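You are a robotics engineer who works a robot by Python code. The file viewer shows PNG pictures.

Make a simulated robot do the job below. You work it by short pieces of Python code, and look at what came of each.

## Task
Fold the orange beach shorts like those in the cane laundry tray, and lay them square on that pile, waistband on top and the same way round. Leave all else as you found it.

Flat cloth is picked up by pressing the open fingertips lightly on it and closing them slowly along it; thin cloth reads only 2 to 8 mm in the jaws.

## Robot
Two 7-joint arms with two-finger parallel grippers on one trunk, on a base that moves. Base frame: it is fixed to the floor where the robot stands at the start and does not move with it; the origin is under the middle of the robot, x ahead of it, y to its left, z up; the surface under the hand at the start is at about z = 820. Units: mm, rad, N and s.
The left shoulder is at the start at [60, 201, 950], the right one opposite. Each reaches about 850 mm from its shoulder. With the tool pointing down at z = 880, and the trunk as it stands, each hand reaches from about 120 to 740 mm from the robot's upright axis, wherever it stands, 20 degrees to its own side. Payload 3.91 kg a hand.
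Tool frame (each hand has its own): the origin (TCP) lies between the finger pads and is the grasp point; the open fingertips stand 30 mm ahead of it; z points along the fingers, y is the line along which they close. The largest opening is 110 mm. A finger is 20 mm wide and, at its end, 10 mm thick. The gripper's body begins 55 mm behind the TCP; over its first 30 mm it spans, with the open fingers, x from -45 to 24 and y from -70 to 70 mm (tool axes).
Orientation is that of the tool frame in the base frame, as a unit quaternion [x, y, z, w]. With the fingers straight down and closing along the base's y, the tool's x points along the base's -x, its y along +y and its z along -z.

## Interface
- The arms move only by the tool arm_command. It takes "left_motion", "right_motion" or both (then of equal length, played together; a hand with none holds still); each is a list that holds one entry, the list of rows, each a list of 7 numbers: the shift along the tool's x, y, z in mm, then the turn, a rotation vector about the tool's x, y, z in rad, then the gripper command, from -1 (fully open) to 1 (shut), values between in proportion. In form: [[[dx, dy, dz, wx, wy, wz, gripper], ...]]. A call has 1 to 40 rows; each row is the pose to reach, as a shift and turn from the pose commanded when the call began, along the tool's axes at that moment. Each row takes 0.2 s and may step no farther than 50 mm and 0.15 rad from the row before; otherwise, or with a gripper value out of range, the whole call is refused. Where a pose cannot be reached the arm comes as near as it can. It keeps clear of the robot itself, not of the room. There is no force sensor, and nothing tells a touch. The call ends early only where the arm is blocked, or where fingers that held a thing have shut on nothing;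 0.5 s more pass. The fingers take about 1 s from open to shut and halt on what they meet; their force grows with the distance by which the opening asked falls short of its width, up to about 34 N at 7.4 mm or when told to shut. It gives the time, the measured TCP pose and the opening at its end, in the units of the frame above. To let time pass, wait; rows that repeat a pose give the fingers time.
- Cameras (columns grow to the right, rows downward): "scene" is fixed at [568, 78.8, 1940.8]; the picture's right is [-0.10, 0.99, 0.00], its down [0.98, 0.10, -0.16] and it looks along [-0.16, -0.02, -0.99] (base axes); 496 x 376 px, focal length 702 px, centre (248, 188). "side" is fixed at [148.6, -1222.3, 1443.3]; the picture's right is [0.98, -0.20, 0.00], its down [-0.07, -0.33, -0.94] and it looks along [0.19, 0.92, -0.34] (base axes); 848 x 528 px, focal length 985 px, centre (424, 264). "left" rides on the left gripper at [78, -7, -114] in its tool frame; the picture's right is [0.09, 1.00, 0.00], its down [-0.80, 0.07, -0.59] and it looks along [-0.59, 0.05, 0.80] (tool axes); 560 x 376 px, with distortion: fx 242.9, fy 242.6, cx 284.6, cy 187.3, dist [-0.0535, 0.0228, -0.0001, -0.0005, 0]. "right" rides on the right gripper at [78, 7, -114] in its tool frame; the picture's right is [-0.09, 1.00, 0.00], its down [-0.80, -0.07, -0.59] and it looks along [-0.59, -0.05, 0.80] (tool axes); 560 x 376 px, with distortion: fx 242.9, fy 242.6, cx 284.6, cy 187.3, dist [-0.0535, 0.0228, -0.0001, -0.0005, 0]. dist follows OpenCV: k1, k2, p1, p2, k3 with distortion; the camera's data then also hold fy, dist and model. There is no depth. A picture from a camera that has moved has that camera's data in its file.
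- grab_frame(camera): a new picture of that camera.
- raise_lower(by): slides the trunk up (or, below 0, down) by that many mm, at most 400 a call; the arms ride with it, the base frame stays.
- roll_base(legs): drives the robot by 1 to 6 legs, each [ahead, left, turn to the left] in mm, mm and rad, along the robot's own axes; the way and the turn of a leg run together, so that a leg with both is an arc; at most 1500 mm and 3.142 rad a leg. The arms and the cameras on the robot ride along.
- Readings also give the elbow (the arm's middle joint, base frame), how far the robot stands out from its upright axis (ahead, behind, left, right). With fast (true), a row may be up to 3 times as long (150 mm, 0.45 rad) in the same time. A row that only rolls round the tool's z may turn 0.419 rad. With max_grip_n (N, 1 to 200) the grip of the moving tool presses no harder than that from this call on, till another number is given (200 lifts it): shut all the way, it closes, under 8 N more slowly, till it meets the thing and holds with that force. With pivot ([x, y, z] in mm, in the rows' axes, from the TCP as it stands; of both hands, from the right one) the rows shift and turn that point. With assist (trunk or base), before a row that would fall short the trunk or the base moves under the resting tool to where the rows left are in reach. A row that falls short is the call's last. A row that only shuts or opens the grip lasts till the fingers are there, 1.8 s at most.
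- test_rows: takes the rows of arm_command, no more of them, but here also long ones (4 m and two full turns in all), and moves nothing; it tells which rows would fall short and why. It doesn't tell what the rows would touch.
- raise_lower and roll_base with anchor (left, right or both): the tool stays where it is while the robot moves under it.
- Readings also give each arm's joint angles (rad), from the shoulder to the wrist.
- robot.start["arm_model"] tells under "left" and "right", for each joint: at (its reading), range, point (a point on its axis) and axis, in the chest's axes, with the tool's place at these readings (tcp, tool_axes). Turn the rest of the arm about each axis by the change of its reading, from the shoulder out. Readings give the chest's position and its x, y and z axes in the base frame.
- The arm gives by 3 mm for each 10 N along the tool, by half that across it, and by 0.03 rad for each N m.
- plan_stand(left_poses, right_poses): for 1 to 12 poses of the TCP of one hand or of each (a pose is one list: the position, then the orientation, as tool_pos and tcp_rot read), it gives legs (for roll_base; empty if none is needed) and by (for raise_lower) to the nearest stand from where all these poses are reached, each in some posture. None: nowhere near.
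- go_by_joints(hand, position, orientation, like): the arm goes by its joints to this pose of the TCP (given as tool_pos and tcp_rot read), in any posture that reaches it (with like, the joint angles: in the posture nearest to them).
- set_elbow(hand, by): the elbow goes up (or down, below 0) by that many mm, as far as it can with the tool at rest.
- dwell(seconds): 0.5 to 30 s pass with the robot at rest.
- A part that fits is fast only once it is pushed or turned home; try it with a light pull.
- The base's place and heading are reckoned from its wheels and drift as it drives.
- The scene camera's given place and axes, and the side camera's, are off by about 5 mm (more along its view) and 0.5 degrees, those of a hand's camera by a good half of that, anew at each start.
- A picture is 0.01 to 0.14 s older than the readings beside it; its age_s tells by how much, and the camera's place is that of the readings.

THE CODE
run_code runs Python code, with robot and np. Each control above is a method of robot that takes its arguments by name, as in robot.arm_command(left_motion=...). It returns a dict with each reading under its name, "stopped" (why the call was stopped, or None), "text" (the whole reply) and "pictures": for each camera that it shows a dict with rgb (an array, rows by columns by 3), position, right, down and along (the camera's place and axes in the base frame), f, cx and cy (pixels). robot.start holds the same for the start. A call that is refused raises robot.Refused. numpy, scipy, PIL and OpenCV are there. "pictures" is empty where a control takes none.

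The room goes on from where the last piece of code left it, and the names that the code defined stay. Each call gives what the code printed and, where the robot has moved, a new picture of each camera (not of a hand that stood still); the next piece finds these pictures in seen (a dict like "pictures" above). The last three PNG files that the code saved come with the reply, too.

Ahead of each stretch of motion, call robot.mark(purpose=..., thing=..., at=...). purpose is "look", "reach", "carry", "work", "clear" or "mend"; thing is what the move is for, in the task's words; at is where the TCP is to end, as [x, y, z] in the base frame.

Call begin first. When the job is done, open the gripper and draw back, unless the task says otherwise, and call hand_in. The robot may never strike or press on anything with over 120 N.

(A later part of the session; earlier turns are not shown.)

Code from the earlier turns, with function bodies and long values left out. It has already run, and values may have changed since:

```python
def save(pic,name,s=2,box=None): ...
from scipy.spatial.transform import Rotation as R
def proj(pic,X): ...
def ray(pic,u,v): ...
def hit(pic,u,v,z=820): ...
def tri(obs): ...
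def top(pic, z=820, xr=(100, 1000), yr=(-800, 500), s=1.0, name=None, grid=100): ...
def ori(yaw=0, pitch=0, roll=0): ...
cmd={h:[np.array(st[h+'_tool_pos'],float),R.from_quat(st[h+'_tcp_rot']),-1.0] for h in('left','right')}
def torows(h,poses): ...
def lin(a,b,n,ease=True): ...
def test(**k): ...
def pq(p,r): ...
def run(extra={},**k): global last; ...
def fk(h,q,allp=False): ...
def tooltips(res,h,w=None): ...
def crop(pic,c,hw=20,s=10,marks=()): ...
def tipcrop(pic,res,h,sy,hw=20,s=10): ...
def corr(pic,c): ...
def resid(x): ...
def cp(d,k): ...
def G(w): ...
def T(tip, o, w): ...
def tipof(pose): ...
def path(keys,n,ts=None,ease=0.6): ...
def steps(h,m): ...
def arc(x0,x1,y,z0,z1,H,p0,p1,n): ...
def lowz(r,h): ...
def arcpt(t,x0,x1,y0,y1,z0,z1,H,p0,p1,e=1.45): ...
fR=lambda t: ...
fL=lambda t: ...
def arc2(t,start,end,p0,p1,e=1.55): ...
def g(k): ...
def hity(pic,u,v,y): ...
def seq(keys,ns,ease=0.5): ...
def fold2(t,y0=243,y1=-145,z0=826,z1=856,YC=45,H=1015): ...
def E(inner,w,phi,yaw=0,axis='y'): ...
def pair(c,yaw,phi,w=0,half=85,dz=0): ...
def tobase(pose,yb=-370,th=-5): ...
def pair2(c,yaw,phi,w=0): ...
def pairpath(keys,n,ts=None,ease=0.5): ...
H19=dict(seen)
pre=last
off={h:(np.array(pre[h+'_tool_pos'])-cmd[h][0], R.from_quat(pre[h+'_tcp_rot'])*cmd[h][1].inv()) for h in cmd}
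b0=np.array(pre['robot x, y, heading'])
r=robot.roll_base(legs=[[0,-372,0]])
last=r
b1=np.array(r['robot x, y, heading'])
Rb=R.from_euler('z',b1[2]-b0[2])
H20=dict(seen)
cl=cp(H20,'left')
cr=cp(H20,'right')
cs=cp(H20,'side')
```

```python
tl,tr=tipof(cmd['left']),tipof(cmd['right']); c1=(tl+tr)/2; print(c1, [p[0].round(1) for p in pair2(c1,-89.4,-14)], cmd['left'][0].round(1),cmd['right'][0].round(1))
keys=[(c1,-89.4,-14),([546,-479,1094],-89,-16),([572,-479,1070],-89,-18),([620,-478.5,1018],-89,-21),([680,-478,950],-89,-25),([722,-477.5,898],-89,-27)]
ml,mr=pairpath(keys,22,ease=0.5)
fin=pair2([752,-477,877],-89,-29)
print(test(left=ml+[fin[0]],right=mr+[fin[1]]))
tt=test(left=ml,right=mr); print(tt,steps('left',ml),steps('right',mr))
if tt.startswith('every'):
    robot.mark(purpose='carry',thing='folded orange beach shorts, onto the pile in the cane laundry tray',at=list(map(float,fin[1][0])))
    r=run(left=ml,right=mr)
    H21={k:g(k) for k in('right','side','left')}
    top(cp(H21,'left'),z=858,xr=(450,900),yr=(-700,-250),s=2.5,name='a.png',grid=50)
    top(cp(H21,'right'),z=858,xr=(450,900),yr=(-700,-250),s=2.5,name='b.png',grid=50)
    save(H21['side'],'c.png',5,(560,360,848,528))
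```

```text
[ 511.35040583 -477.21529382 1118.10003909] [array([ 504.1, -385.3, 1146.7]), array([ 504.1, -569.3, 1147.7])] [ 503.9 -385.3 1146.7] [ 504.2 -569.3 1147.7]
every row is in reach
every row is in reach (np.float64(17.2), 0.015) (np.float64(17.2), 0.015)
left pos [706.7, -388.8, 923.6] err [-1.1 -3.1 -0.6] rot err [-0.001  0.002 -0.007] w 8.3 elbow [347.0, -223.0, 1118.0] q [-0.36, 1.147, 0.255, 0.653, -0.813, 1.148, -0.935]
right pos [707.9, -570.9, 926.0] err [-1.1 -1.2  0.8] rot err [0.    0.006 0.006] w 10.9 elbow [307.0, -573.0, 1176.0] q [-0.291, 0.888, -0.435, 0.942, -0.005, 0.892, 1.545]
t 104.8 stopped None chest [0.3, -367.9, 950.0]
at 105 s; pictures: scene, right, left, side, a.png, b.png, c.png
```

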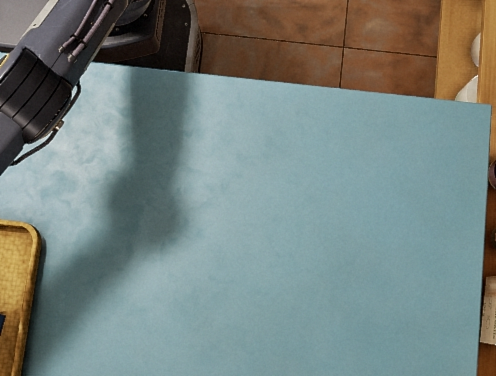

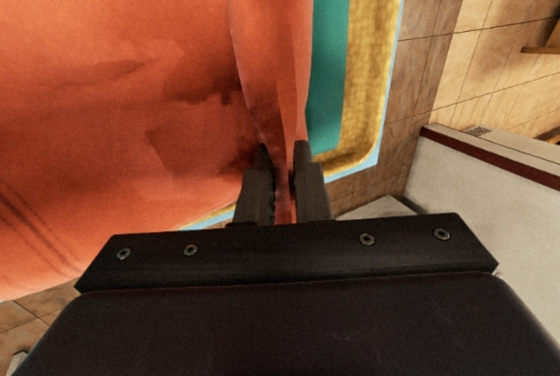

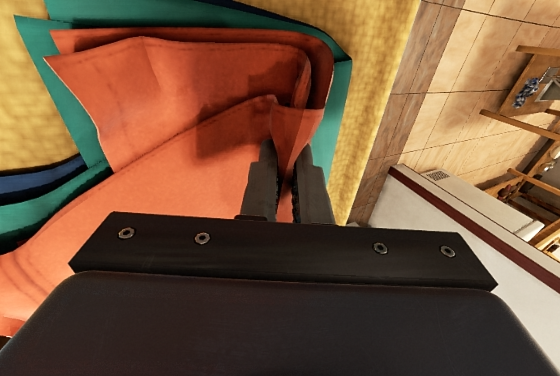

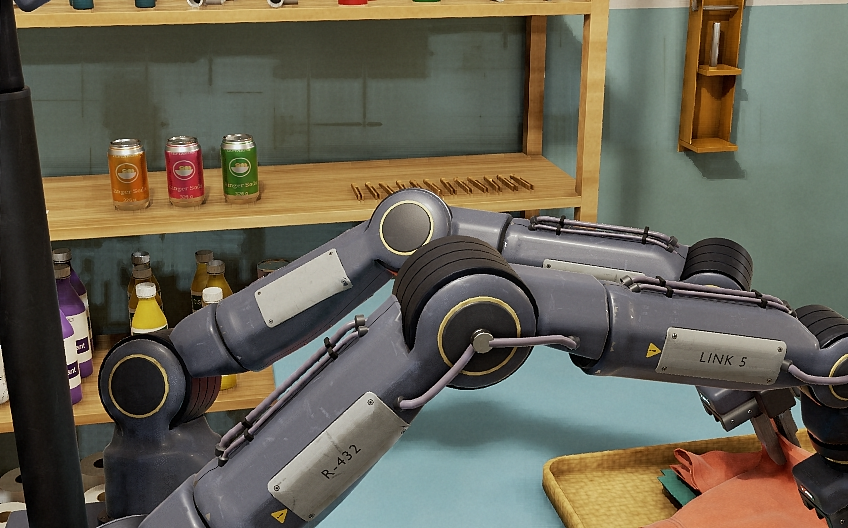

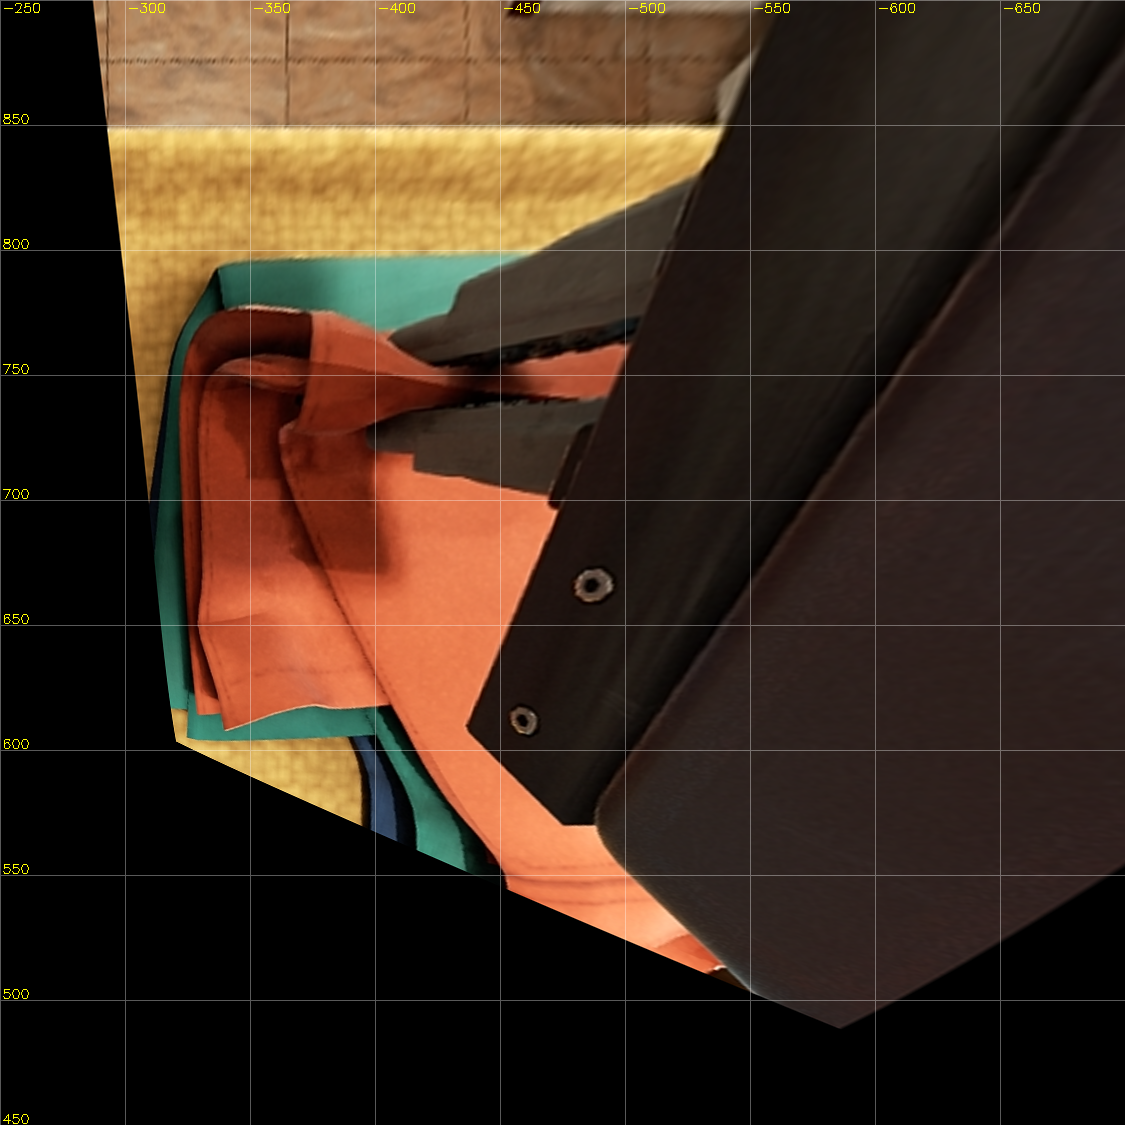

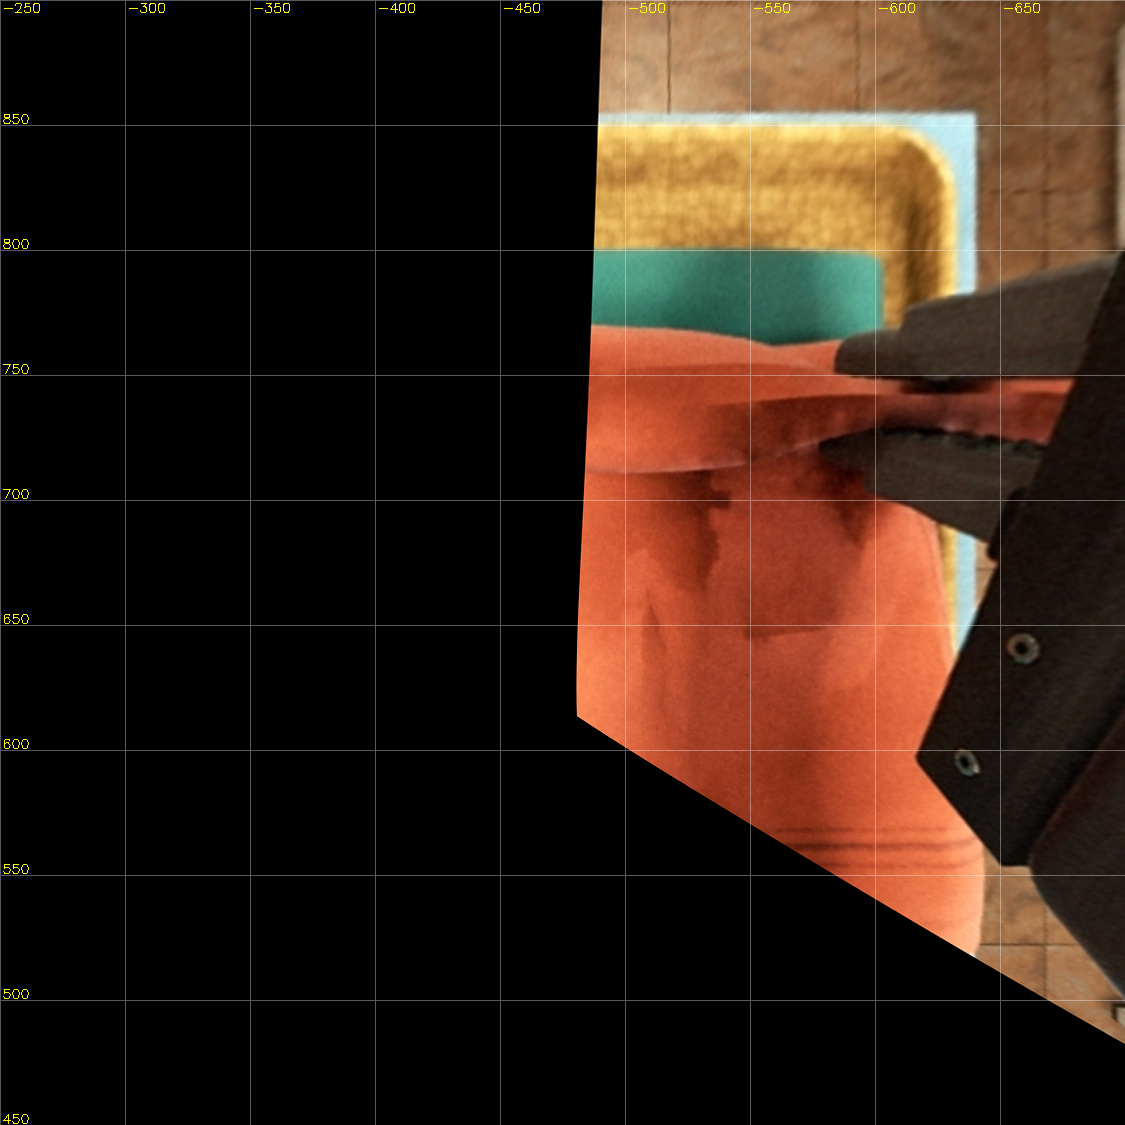

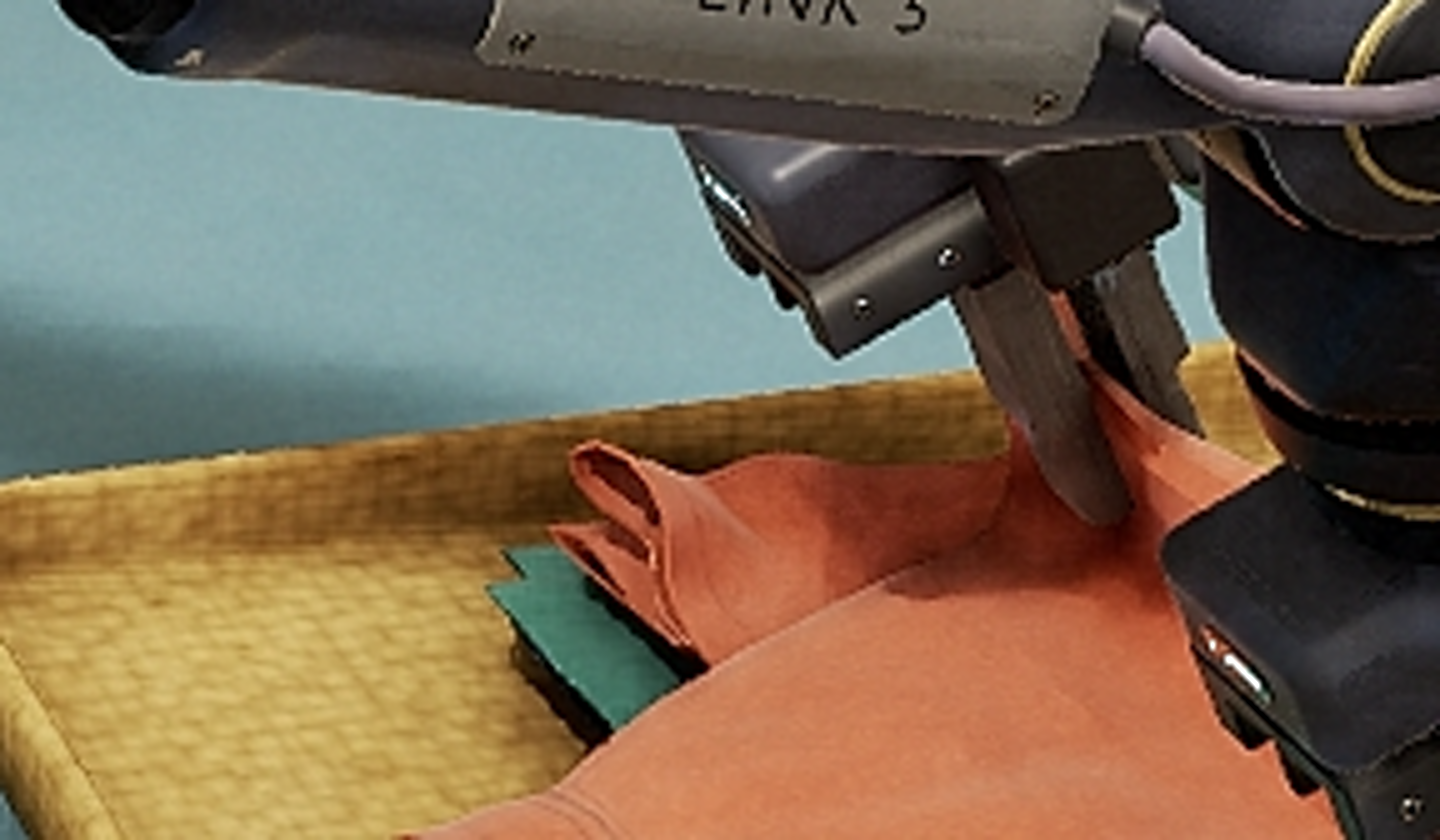

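```python
ml,mr=pairpath([((tipof(cmd['left'])+tipof(cmd['right']))/2,-89,-27),([738,-474,879],-89,-28)],4,ease=0.6)
tt=test(left=ml,right=mr); print(tt)
def rel(c,phi,w):
    a,b=pair2(c,-89,phi,w); return a,b
op=[rel([740,-474,880],-28,25),rel([746,-474,883],-28,45),rel([754,-474,887],-29,60),rel([760,-474,891],-30,66),rel([763,-474,900],-32,66)]
up=[rel([760,-474,920],-33,66),rel([745,-472,948],-33,66),rel([718,-470,978],-31,66),rel([688,-468,1003],-27,66),rel([665,-466,1018],-24,66),rel([655,-465,1024],-22,66)]
m2l=[a for a,b in op+up]; m2r=[b for a,b in op+up]
t2=test(left=ml+m2l,right=mr+m2r); print(t2,steps('left',ml+m2l))
if t2.startswith('every'):
    r=run(left=ml,right=mr)
    robot.mark(purpose='clear',thing='folded orange beach shorts on the pile',at=list(map(float,m2r[-1][0])))
    r=run(left=m2l,right=m2r)
    H22={k:g(k) for k in('right','side','left')}
    top(cp(H22,'left'),z=865,xr=(450,900),yr=(-700,-250),s=2.5,name='a.png',grid=50)
    top(cp(H22,'right'),z=865,xr=(450,900),yr=(-700,-250),s=2.5,name='b.png',grid=50)
    save(H22['side'],'c.png',5,(560,360,848,528))
```

```text
every row is in reach
every row is in reach (np.float64(40.2), 0.07)
left pos [722.4, -386.2, 905.5] err [-0.9 -4.   0.5] rot err [-0.001  0.007 -0.008] w 8.3 elbow [356.0, -228.0, 1100.0] q [-0.346, 1.208, 0.251, 0.585, -0.815, 1.126, -0.963]
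right pos [723.3, -567.6, 907.5] err [-1.2 -1.4  1.5] rot err [0.002 0.006 0.008] w 10.9 elbow [321.0, -571.0, 1160.0] q [-0.265, 0.949, -0.424, 0.894, 0.007, 0.862, 1.545]
t 106.1 stopped None chest [0.0, -368.0, 950.0]
left pos [643.0, -375.8, 1050.7] err [-0.2 -2.6 -0.6] rot err [-0.     0.004 -0.009] w 65.8 elbow [309.0, -208.0, 1173.0] q [-0.428, 0.953, 0.325, 0.614, -0.766, 1.473, -0.991]
right pos [643.6, -558.6, 1052.9] err [-0.8 -1.4  0.6] rot err [-0.003 -0.    -0.001] w 66.0 elbow [252.0, -573.0, 1225.0] q [-0.44, 0.698, -0.483, 0.888, -0.059, 1.246, 1.599]
t 109.2 stopped None chest [-0.1, -367.9, 950.2]
at 109 s; pictures: scene, right, left, side, a.png, b.png, c.png
```

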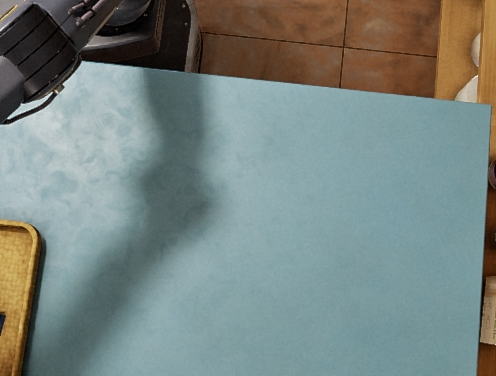

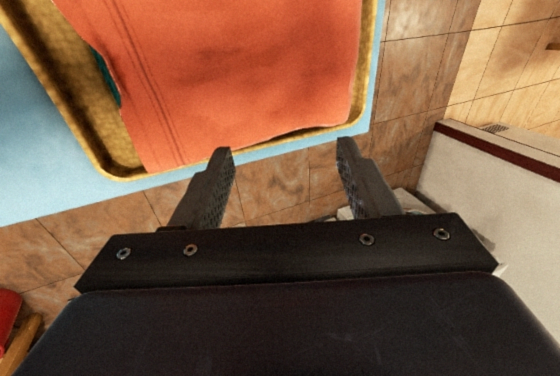

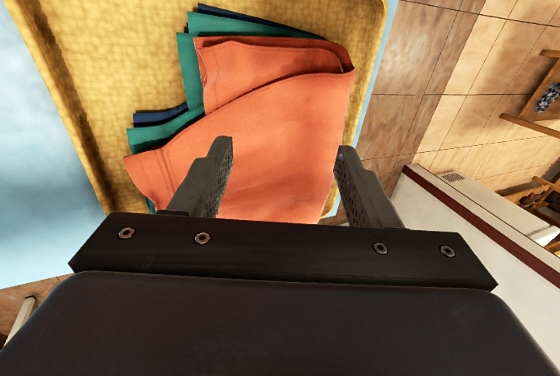

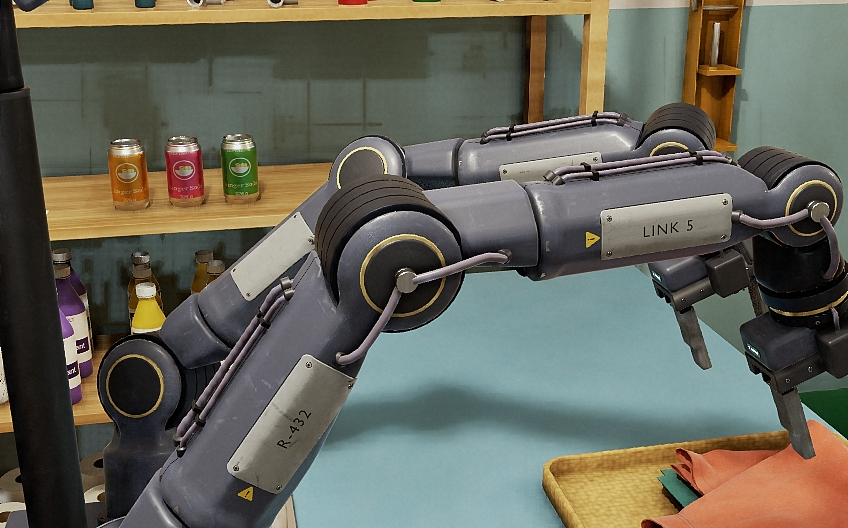

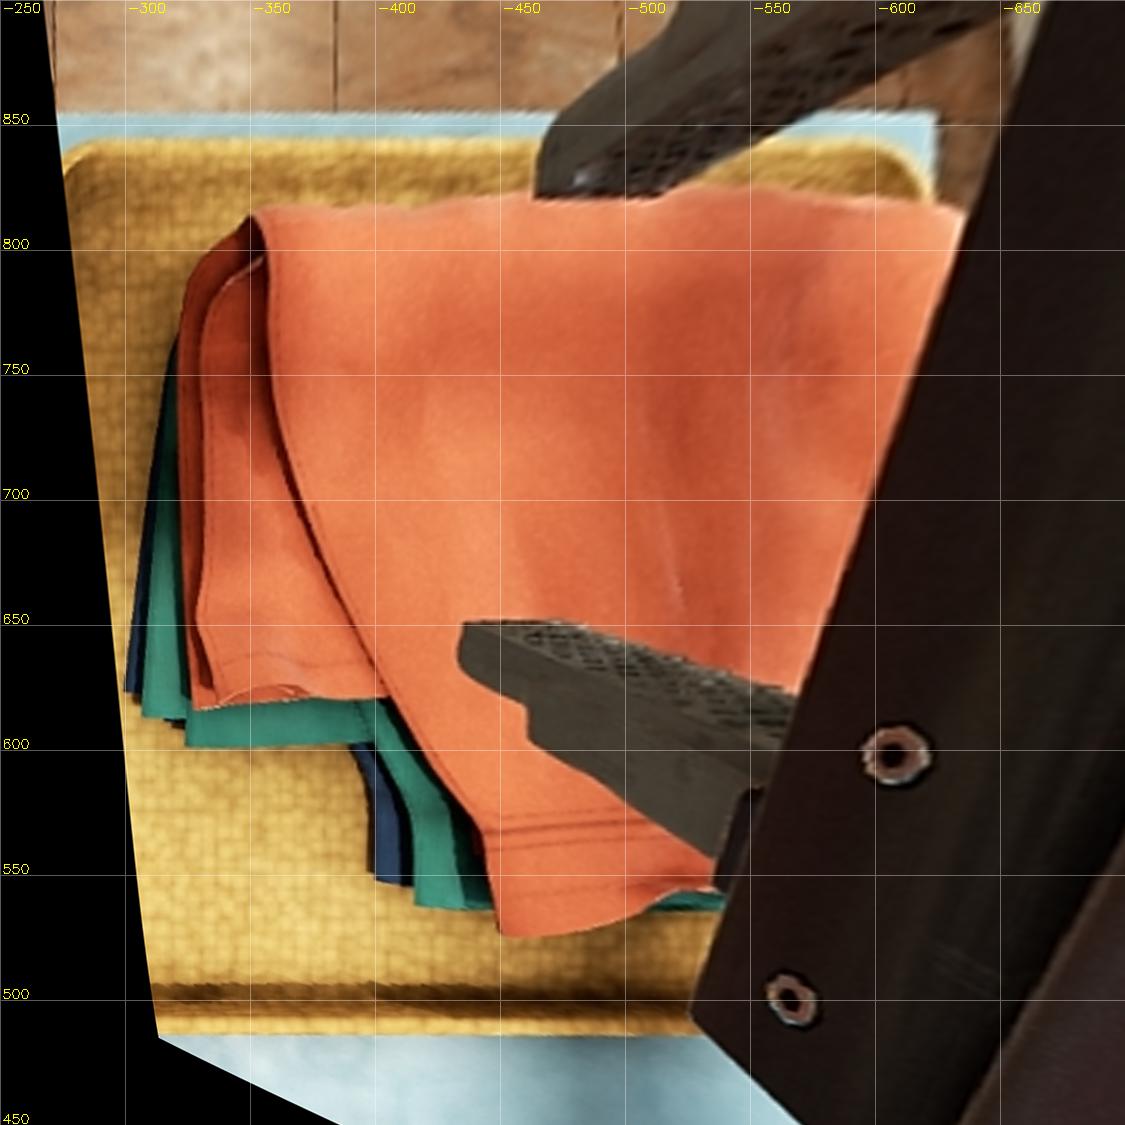

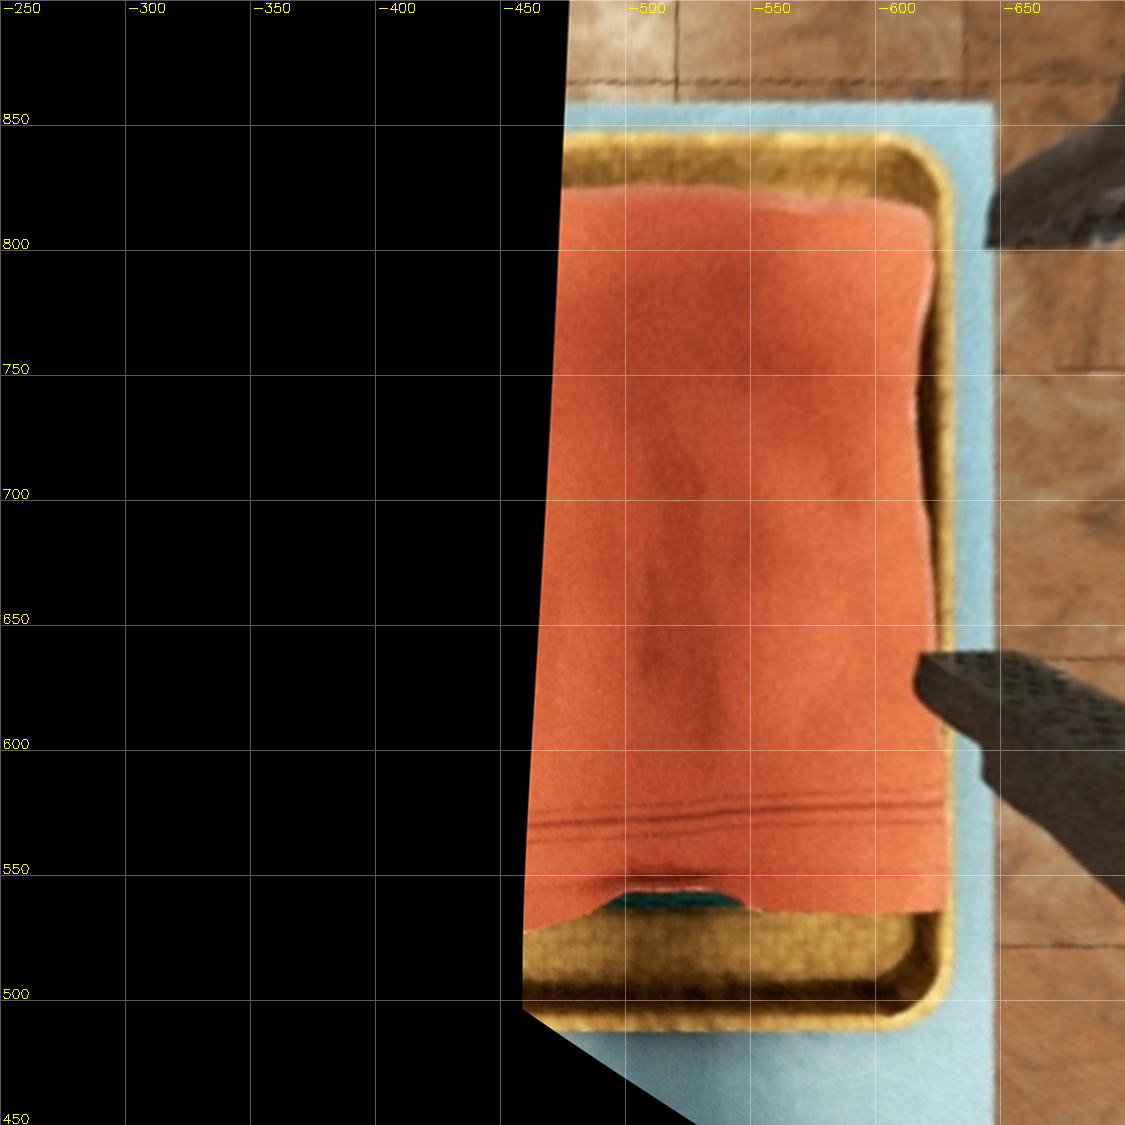

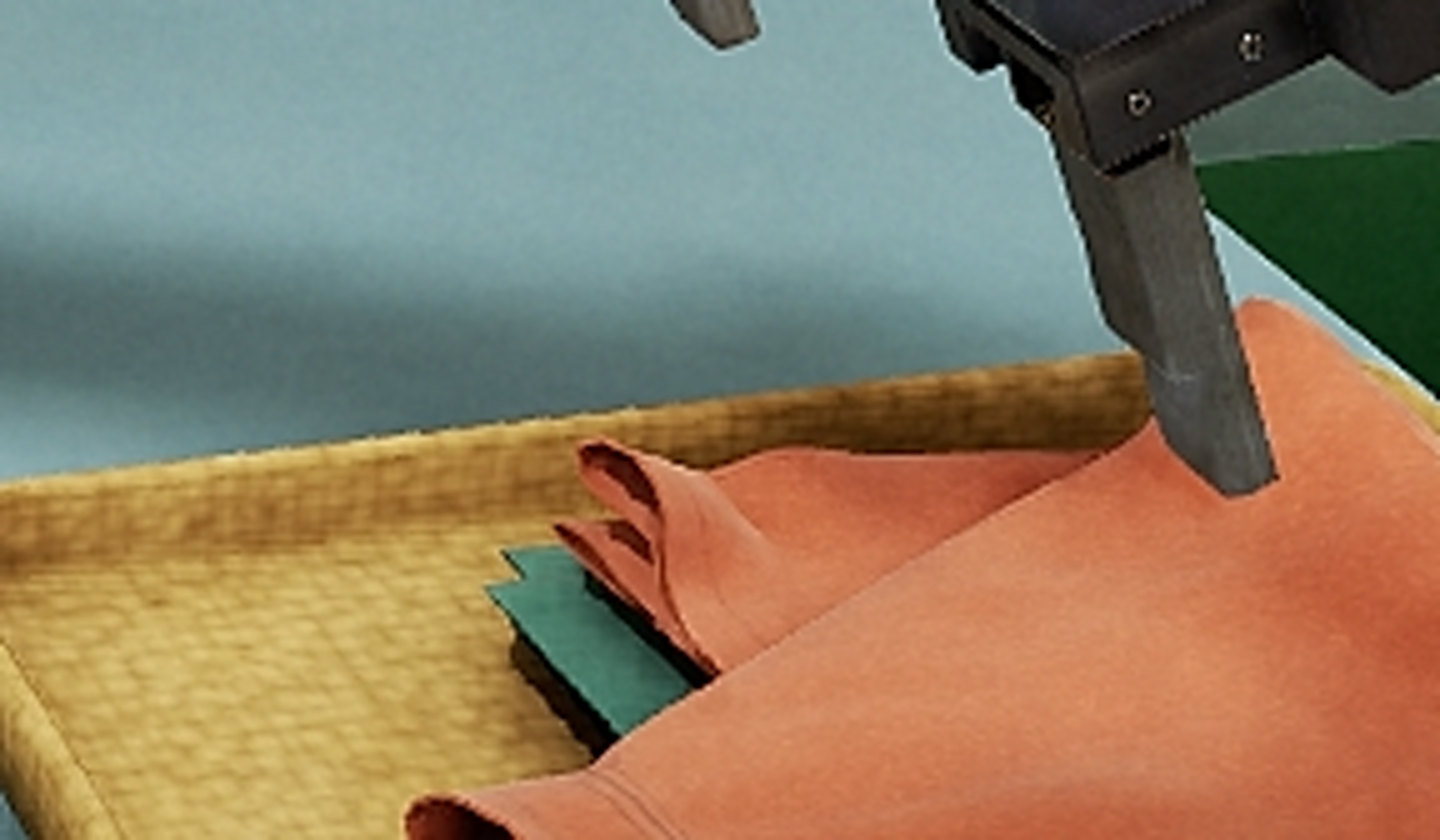

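```python
H22=dict(seen); cl=cp(H22,'left'); cr=cp(H22,'right'); cs=cp(H22,'side')
save(H22['left'],'a.png',6,(110,0,380,230)); save(H22['right'],'b.png',5,(40,0,390,200)); save(H22['side'],'c.png',7,(620,400,848,528))
print(cl['position'],cr['position'])
```

```text
[ 594.8230794  -299.48144578 1150.03670995] [ 607.94292471 -480.68385314 1157.32216301]
at 109 s; pictures: a.png, b.png, c.png
```

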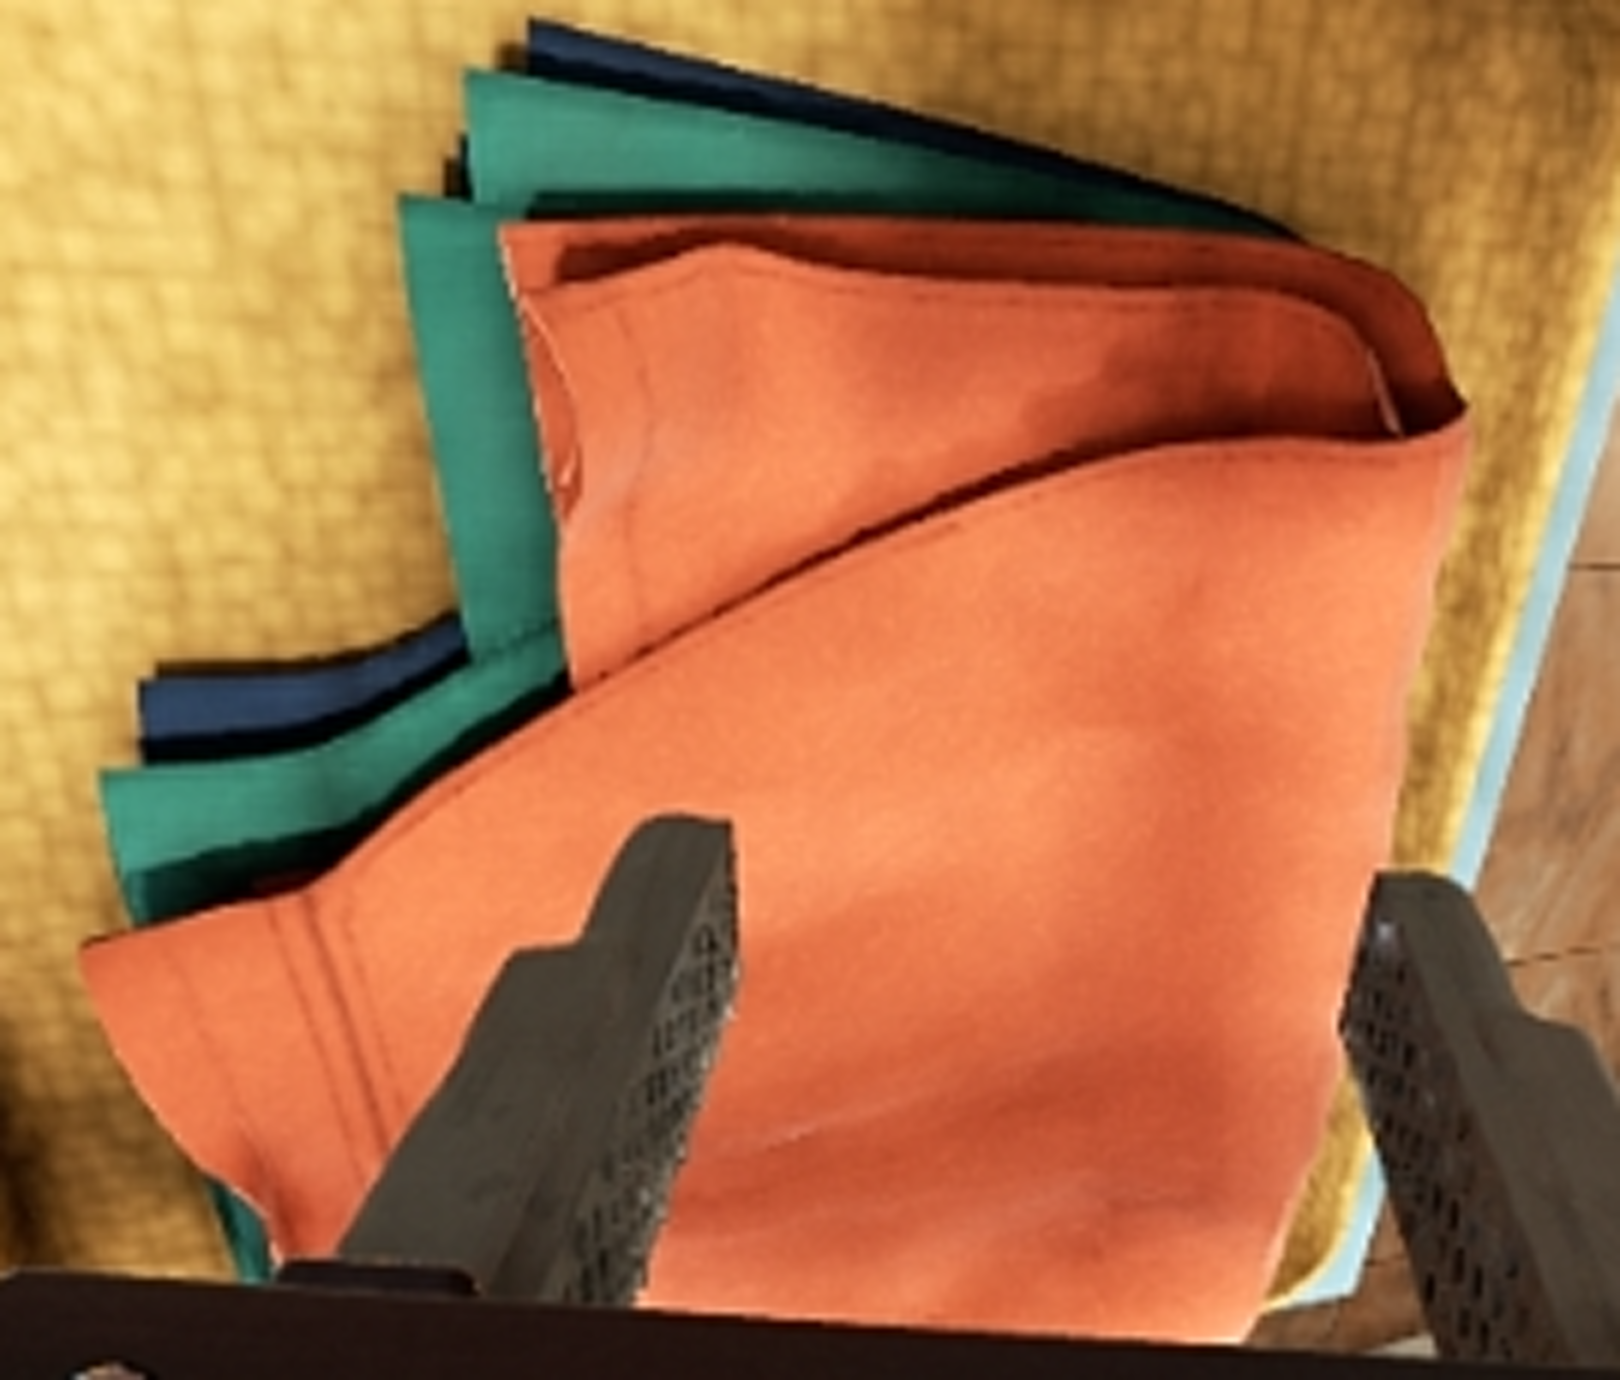

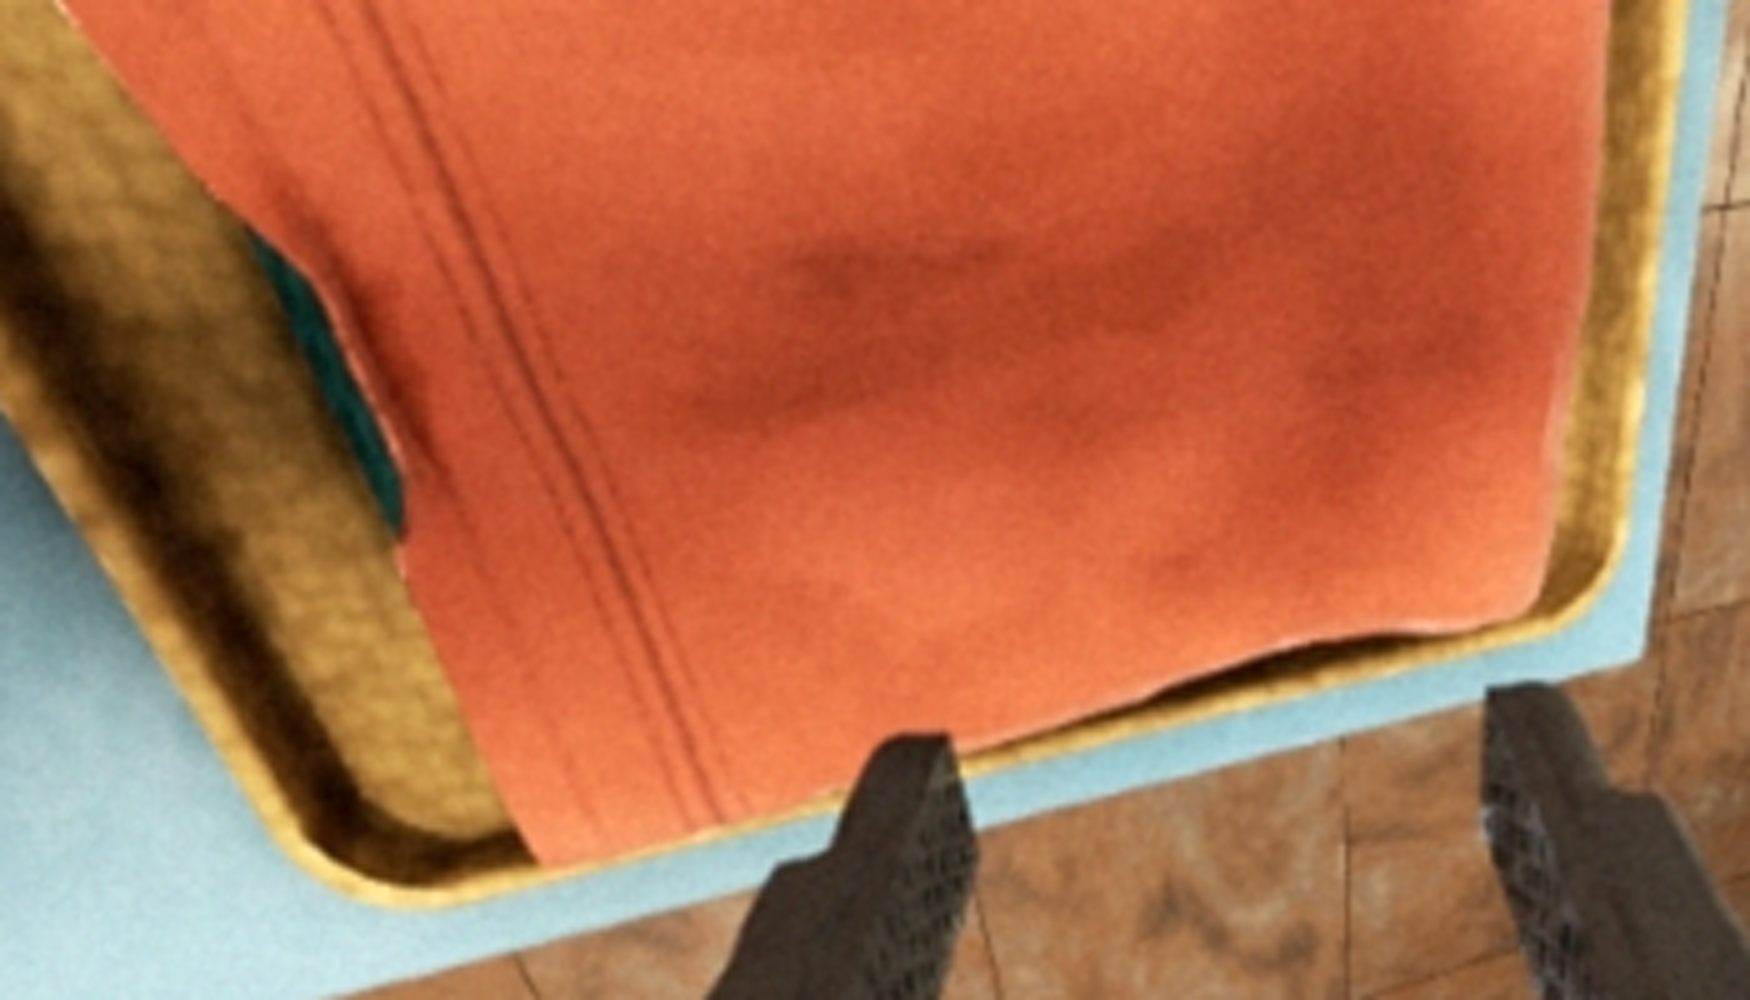

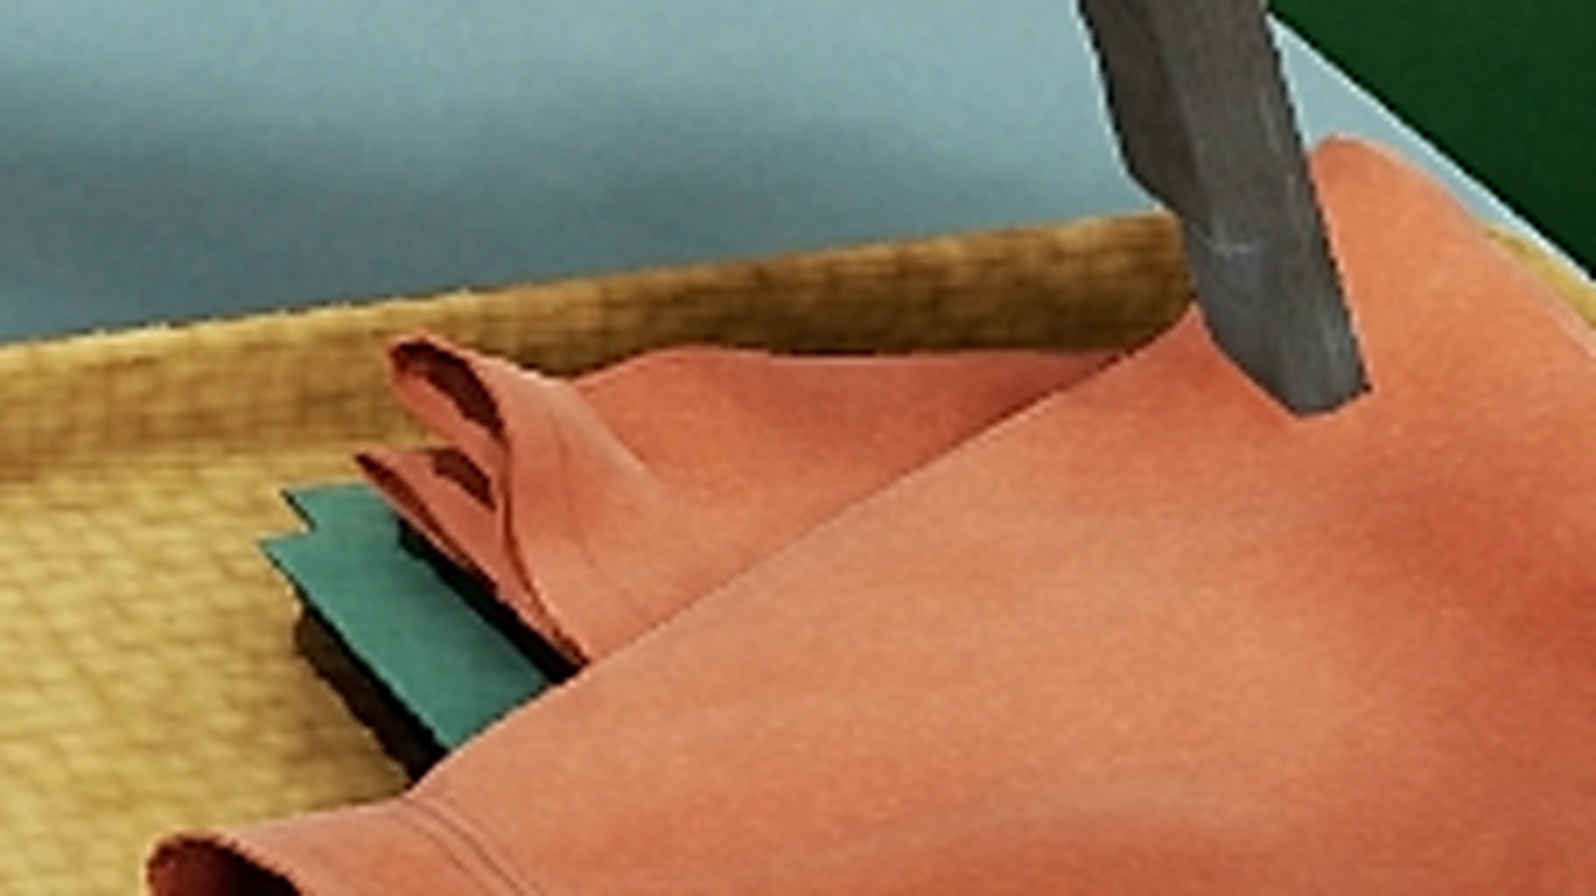

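```python
A=lambda u,v:(cl,110+u/6,v/6); B=lambda u,v:(cr,40+u/5,v/5); C=lambda u,v:(cs,620+u/7,400+v/7)
for n,o in {'green hem lo':[A(465,68),C(280,492)],'green hem up':[A(398,194),C(258,543)],
 'orange hem lo':[A(498,227),C(355,457)],'orange hem up':[A(522,293),C(390,348)],
 'orange band corner':[A(82,945),C(150,860)],'band seam end':[A(305,888),C(412,792)],
 'fold left top':[A(1420,437),C(1335,135)],
 'notch l':[A(268,1222),B(315,280)],'notch l2':[A(203,1170),B(210,190)]}.items():
    X,e=tri(o); print(n,X.round(1),e)
print('green band corner',hit(cl,110+100/6,772/6,848).round(1))
for z in(880,890,900):
    print(z,'band right',hit(cr,40+540/5,863/5,z).round(),'mid right',hit(cr,40+1300/5,640/5,z).round(),'fold right',hit(cr,40+1525/5,612/5,z).round(),'fold mid',hit(cr,40+1600/5,150/5,z).round(),'fold left',hit(cl,110+1468/6,420/6,z).round())
```

```text
green hem lo [ 616.1 -307.6  844.3] [array([0.9, 0.5]), array([-0.7, -0. ])]
green hem up [ 603.3 -326.1  847.5] [array([1.1, 0.6]), array([-1. , -0.1])]
orange hem lo [ 617.6 -328.6  863. ] [array([1.1, 0.6]), array([-1., -0.])]
orange hem up [ 618.5 -335.   886.4] [array([1.2, 0.6]), array([-1.,  0.])]
orange band corner [ 530.8 -444.8  876.7] [array([1. , 0.3]), array([-1. , -0.1])]
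band seam end [ 571.7 -437.9  877.8] [array([2.9, 0.9]), array([-3.2, -0.1])]
fold left top [ 772.1 -347.6  912.6] [array([1.8, 0.7]), array([-1.7,  1. ])]
notch l [ 551.  -498.3  897.3] [array([ 0.2, -0.1]), array([-0.3,  0.1])]
notch l2 [ 542.2 -484.8  895.4] [array([ 0.2, -0.1]), array([-0.3,  0. ])]
green band corner [ 535.3 -423.4  848. ]
880 band right [ 540. -619.  880.] mid right [ 733. -609.  880.] fold right [ 803. -616.  880.] fold mid [ 815. -504.  880.] fold left [ 805. -350.  880.]
890 band right [ 543. -614.  890.] mid right [ 728. -604.  890.] fold right [ 796. -611.  890.] fold mid [ 807. -503.  890.] fold left [ 797. -348.  890.]
900 band right [ 545. -609.  900.] mid right [ 724. -599.  900.] fold right [ 789. -606.  900.] fold mid [ 800. -502.  900.] fold left [ 789. -346.  900.]
at 109 s; pictures: none, as the robot has not moved
```

```python
c=(tipof(cmd['left'])+tipof(cmd['right']))/2
dl,dr=pairpath([(c,-89,-22),([745,-474,965],-89,-35),([781,-476,924],-89,-39),([794,-476,895],-89,-40),([799,-476,876],-89,-40)],15,ts=[0,5,8,11,14],ease=0.4)
for m in(dl,dr):
    for i,p in enumerate(m): p[2]=G(max(12,66-14*(i+1)))
dl+= [dl[-1]]*2; dr+=[dr[-1]]*2
ul,ur=pairpath([([799,-476,876],-89,-40),([790,-476,915],-89,-40),([735,-470,980],-89,-33),([620,-462,1045],-89,-20)],13,ease=0.6)
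for m in(ul,ur):
    for i,p in enumerate(m): p[2]=G(12 if i<4 else min(110,12+20*(i-3)))
tt=test(left=dl+ul,right=dr+ur); print(tt,steps('left',dl+ul),steps('right',dr+ur))
if tt.startswith('every'):
    robot.mark(purpose='work',thing='folded orange beach shorts: pat the fold flat on the pile',at=list(map(float,dr[-1][0])))
    r=run(left=dl,right=dr); print(lowz(r,'left'),lowz(r,'right'))
    robot.mark(purpose='clear',thing='folded orange beach shorts on the pile',at=list(map(float,ur[-1][0])))
    r=run(left=ul,right=ur)
    H23={k:g(k) for k in('right','side','left')}
    save(H23['left'],'a.png',6,(130,0,420,230)); save(H23['right'],'b.png',5,(70,0,420,200)); save(H23['side'],'c.png',7,(620,400,848,528))
```

```text
every row is in reach (np.float64(26.0), 0.047) (np.float64(26.0), 0.047)
left pos [779.4, -387.3, 899.7] err [ 0.3 -3.   1.2] rot err [ 0.005  0.002 -0.005] w 13.5 elbow [367.0, -248.0, 1064.0] q [-0.351, 1.333, 0.204, 0.414, -0.899, 0.951, -0.963]
right pos [779.5, -569.5, 900.1] err [-0.8 -1.2  0.6] rot err [ 0.003  0.003 -0.001] w 12.0 elbow [342.0, -570.0, 1131.0] q [-0.216, 1.045, -0.41, 0.794, 0.028, 0.644, 1.536]
t 112.7 stopped None chest [0.1, -367.9, 950.3]
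[np.float64(865.9), np.float64(881.0)] [np.float64(866.8), np.float64(880.9)]
left pos [608.8, -372.0, 1072.4] err [-0.3 -1.8 -0.3] rot err [ 0.004  0.002 -0.01 ] w 109.7 elbow [290.0, -195.0, 1195.0] q [-0.438, 0.859, 0.335, 0.719, -0.744, 1.52, -0.953]
right pos [609.9, -555.2, 1075.1] err [-0.4 -1.   1.4] rot err [0.003 0.002 0.   ] w 110.0 elbow [227.0, -576.0, 1242.0] q [-0.504, 0.616, -0.504, 0.955, -0.08, 1.311, 1.62]
t 116.5 stopped None chest [-0.3, -367.8, 950.3]
at 117 s; pictures: scene, right, left, side, a.png, b.png, c.png
```

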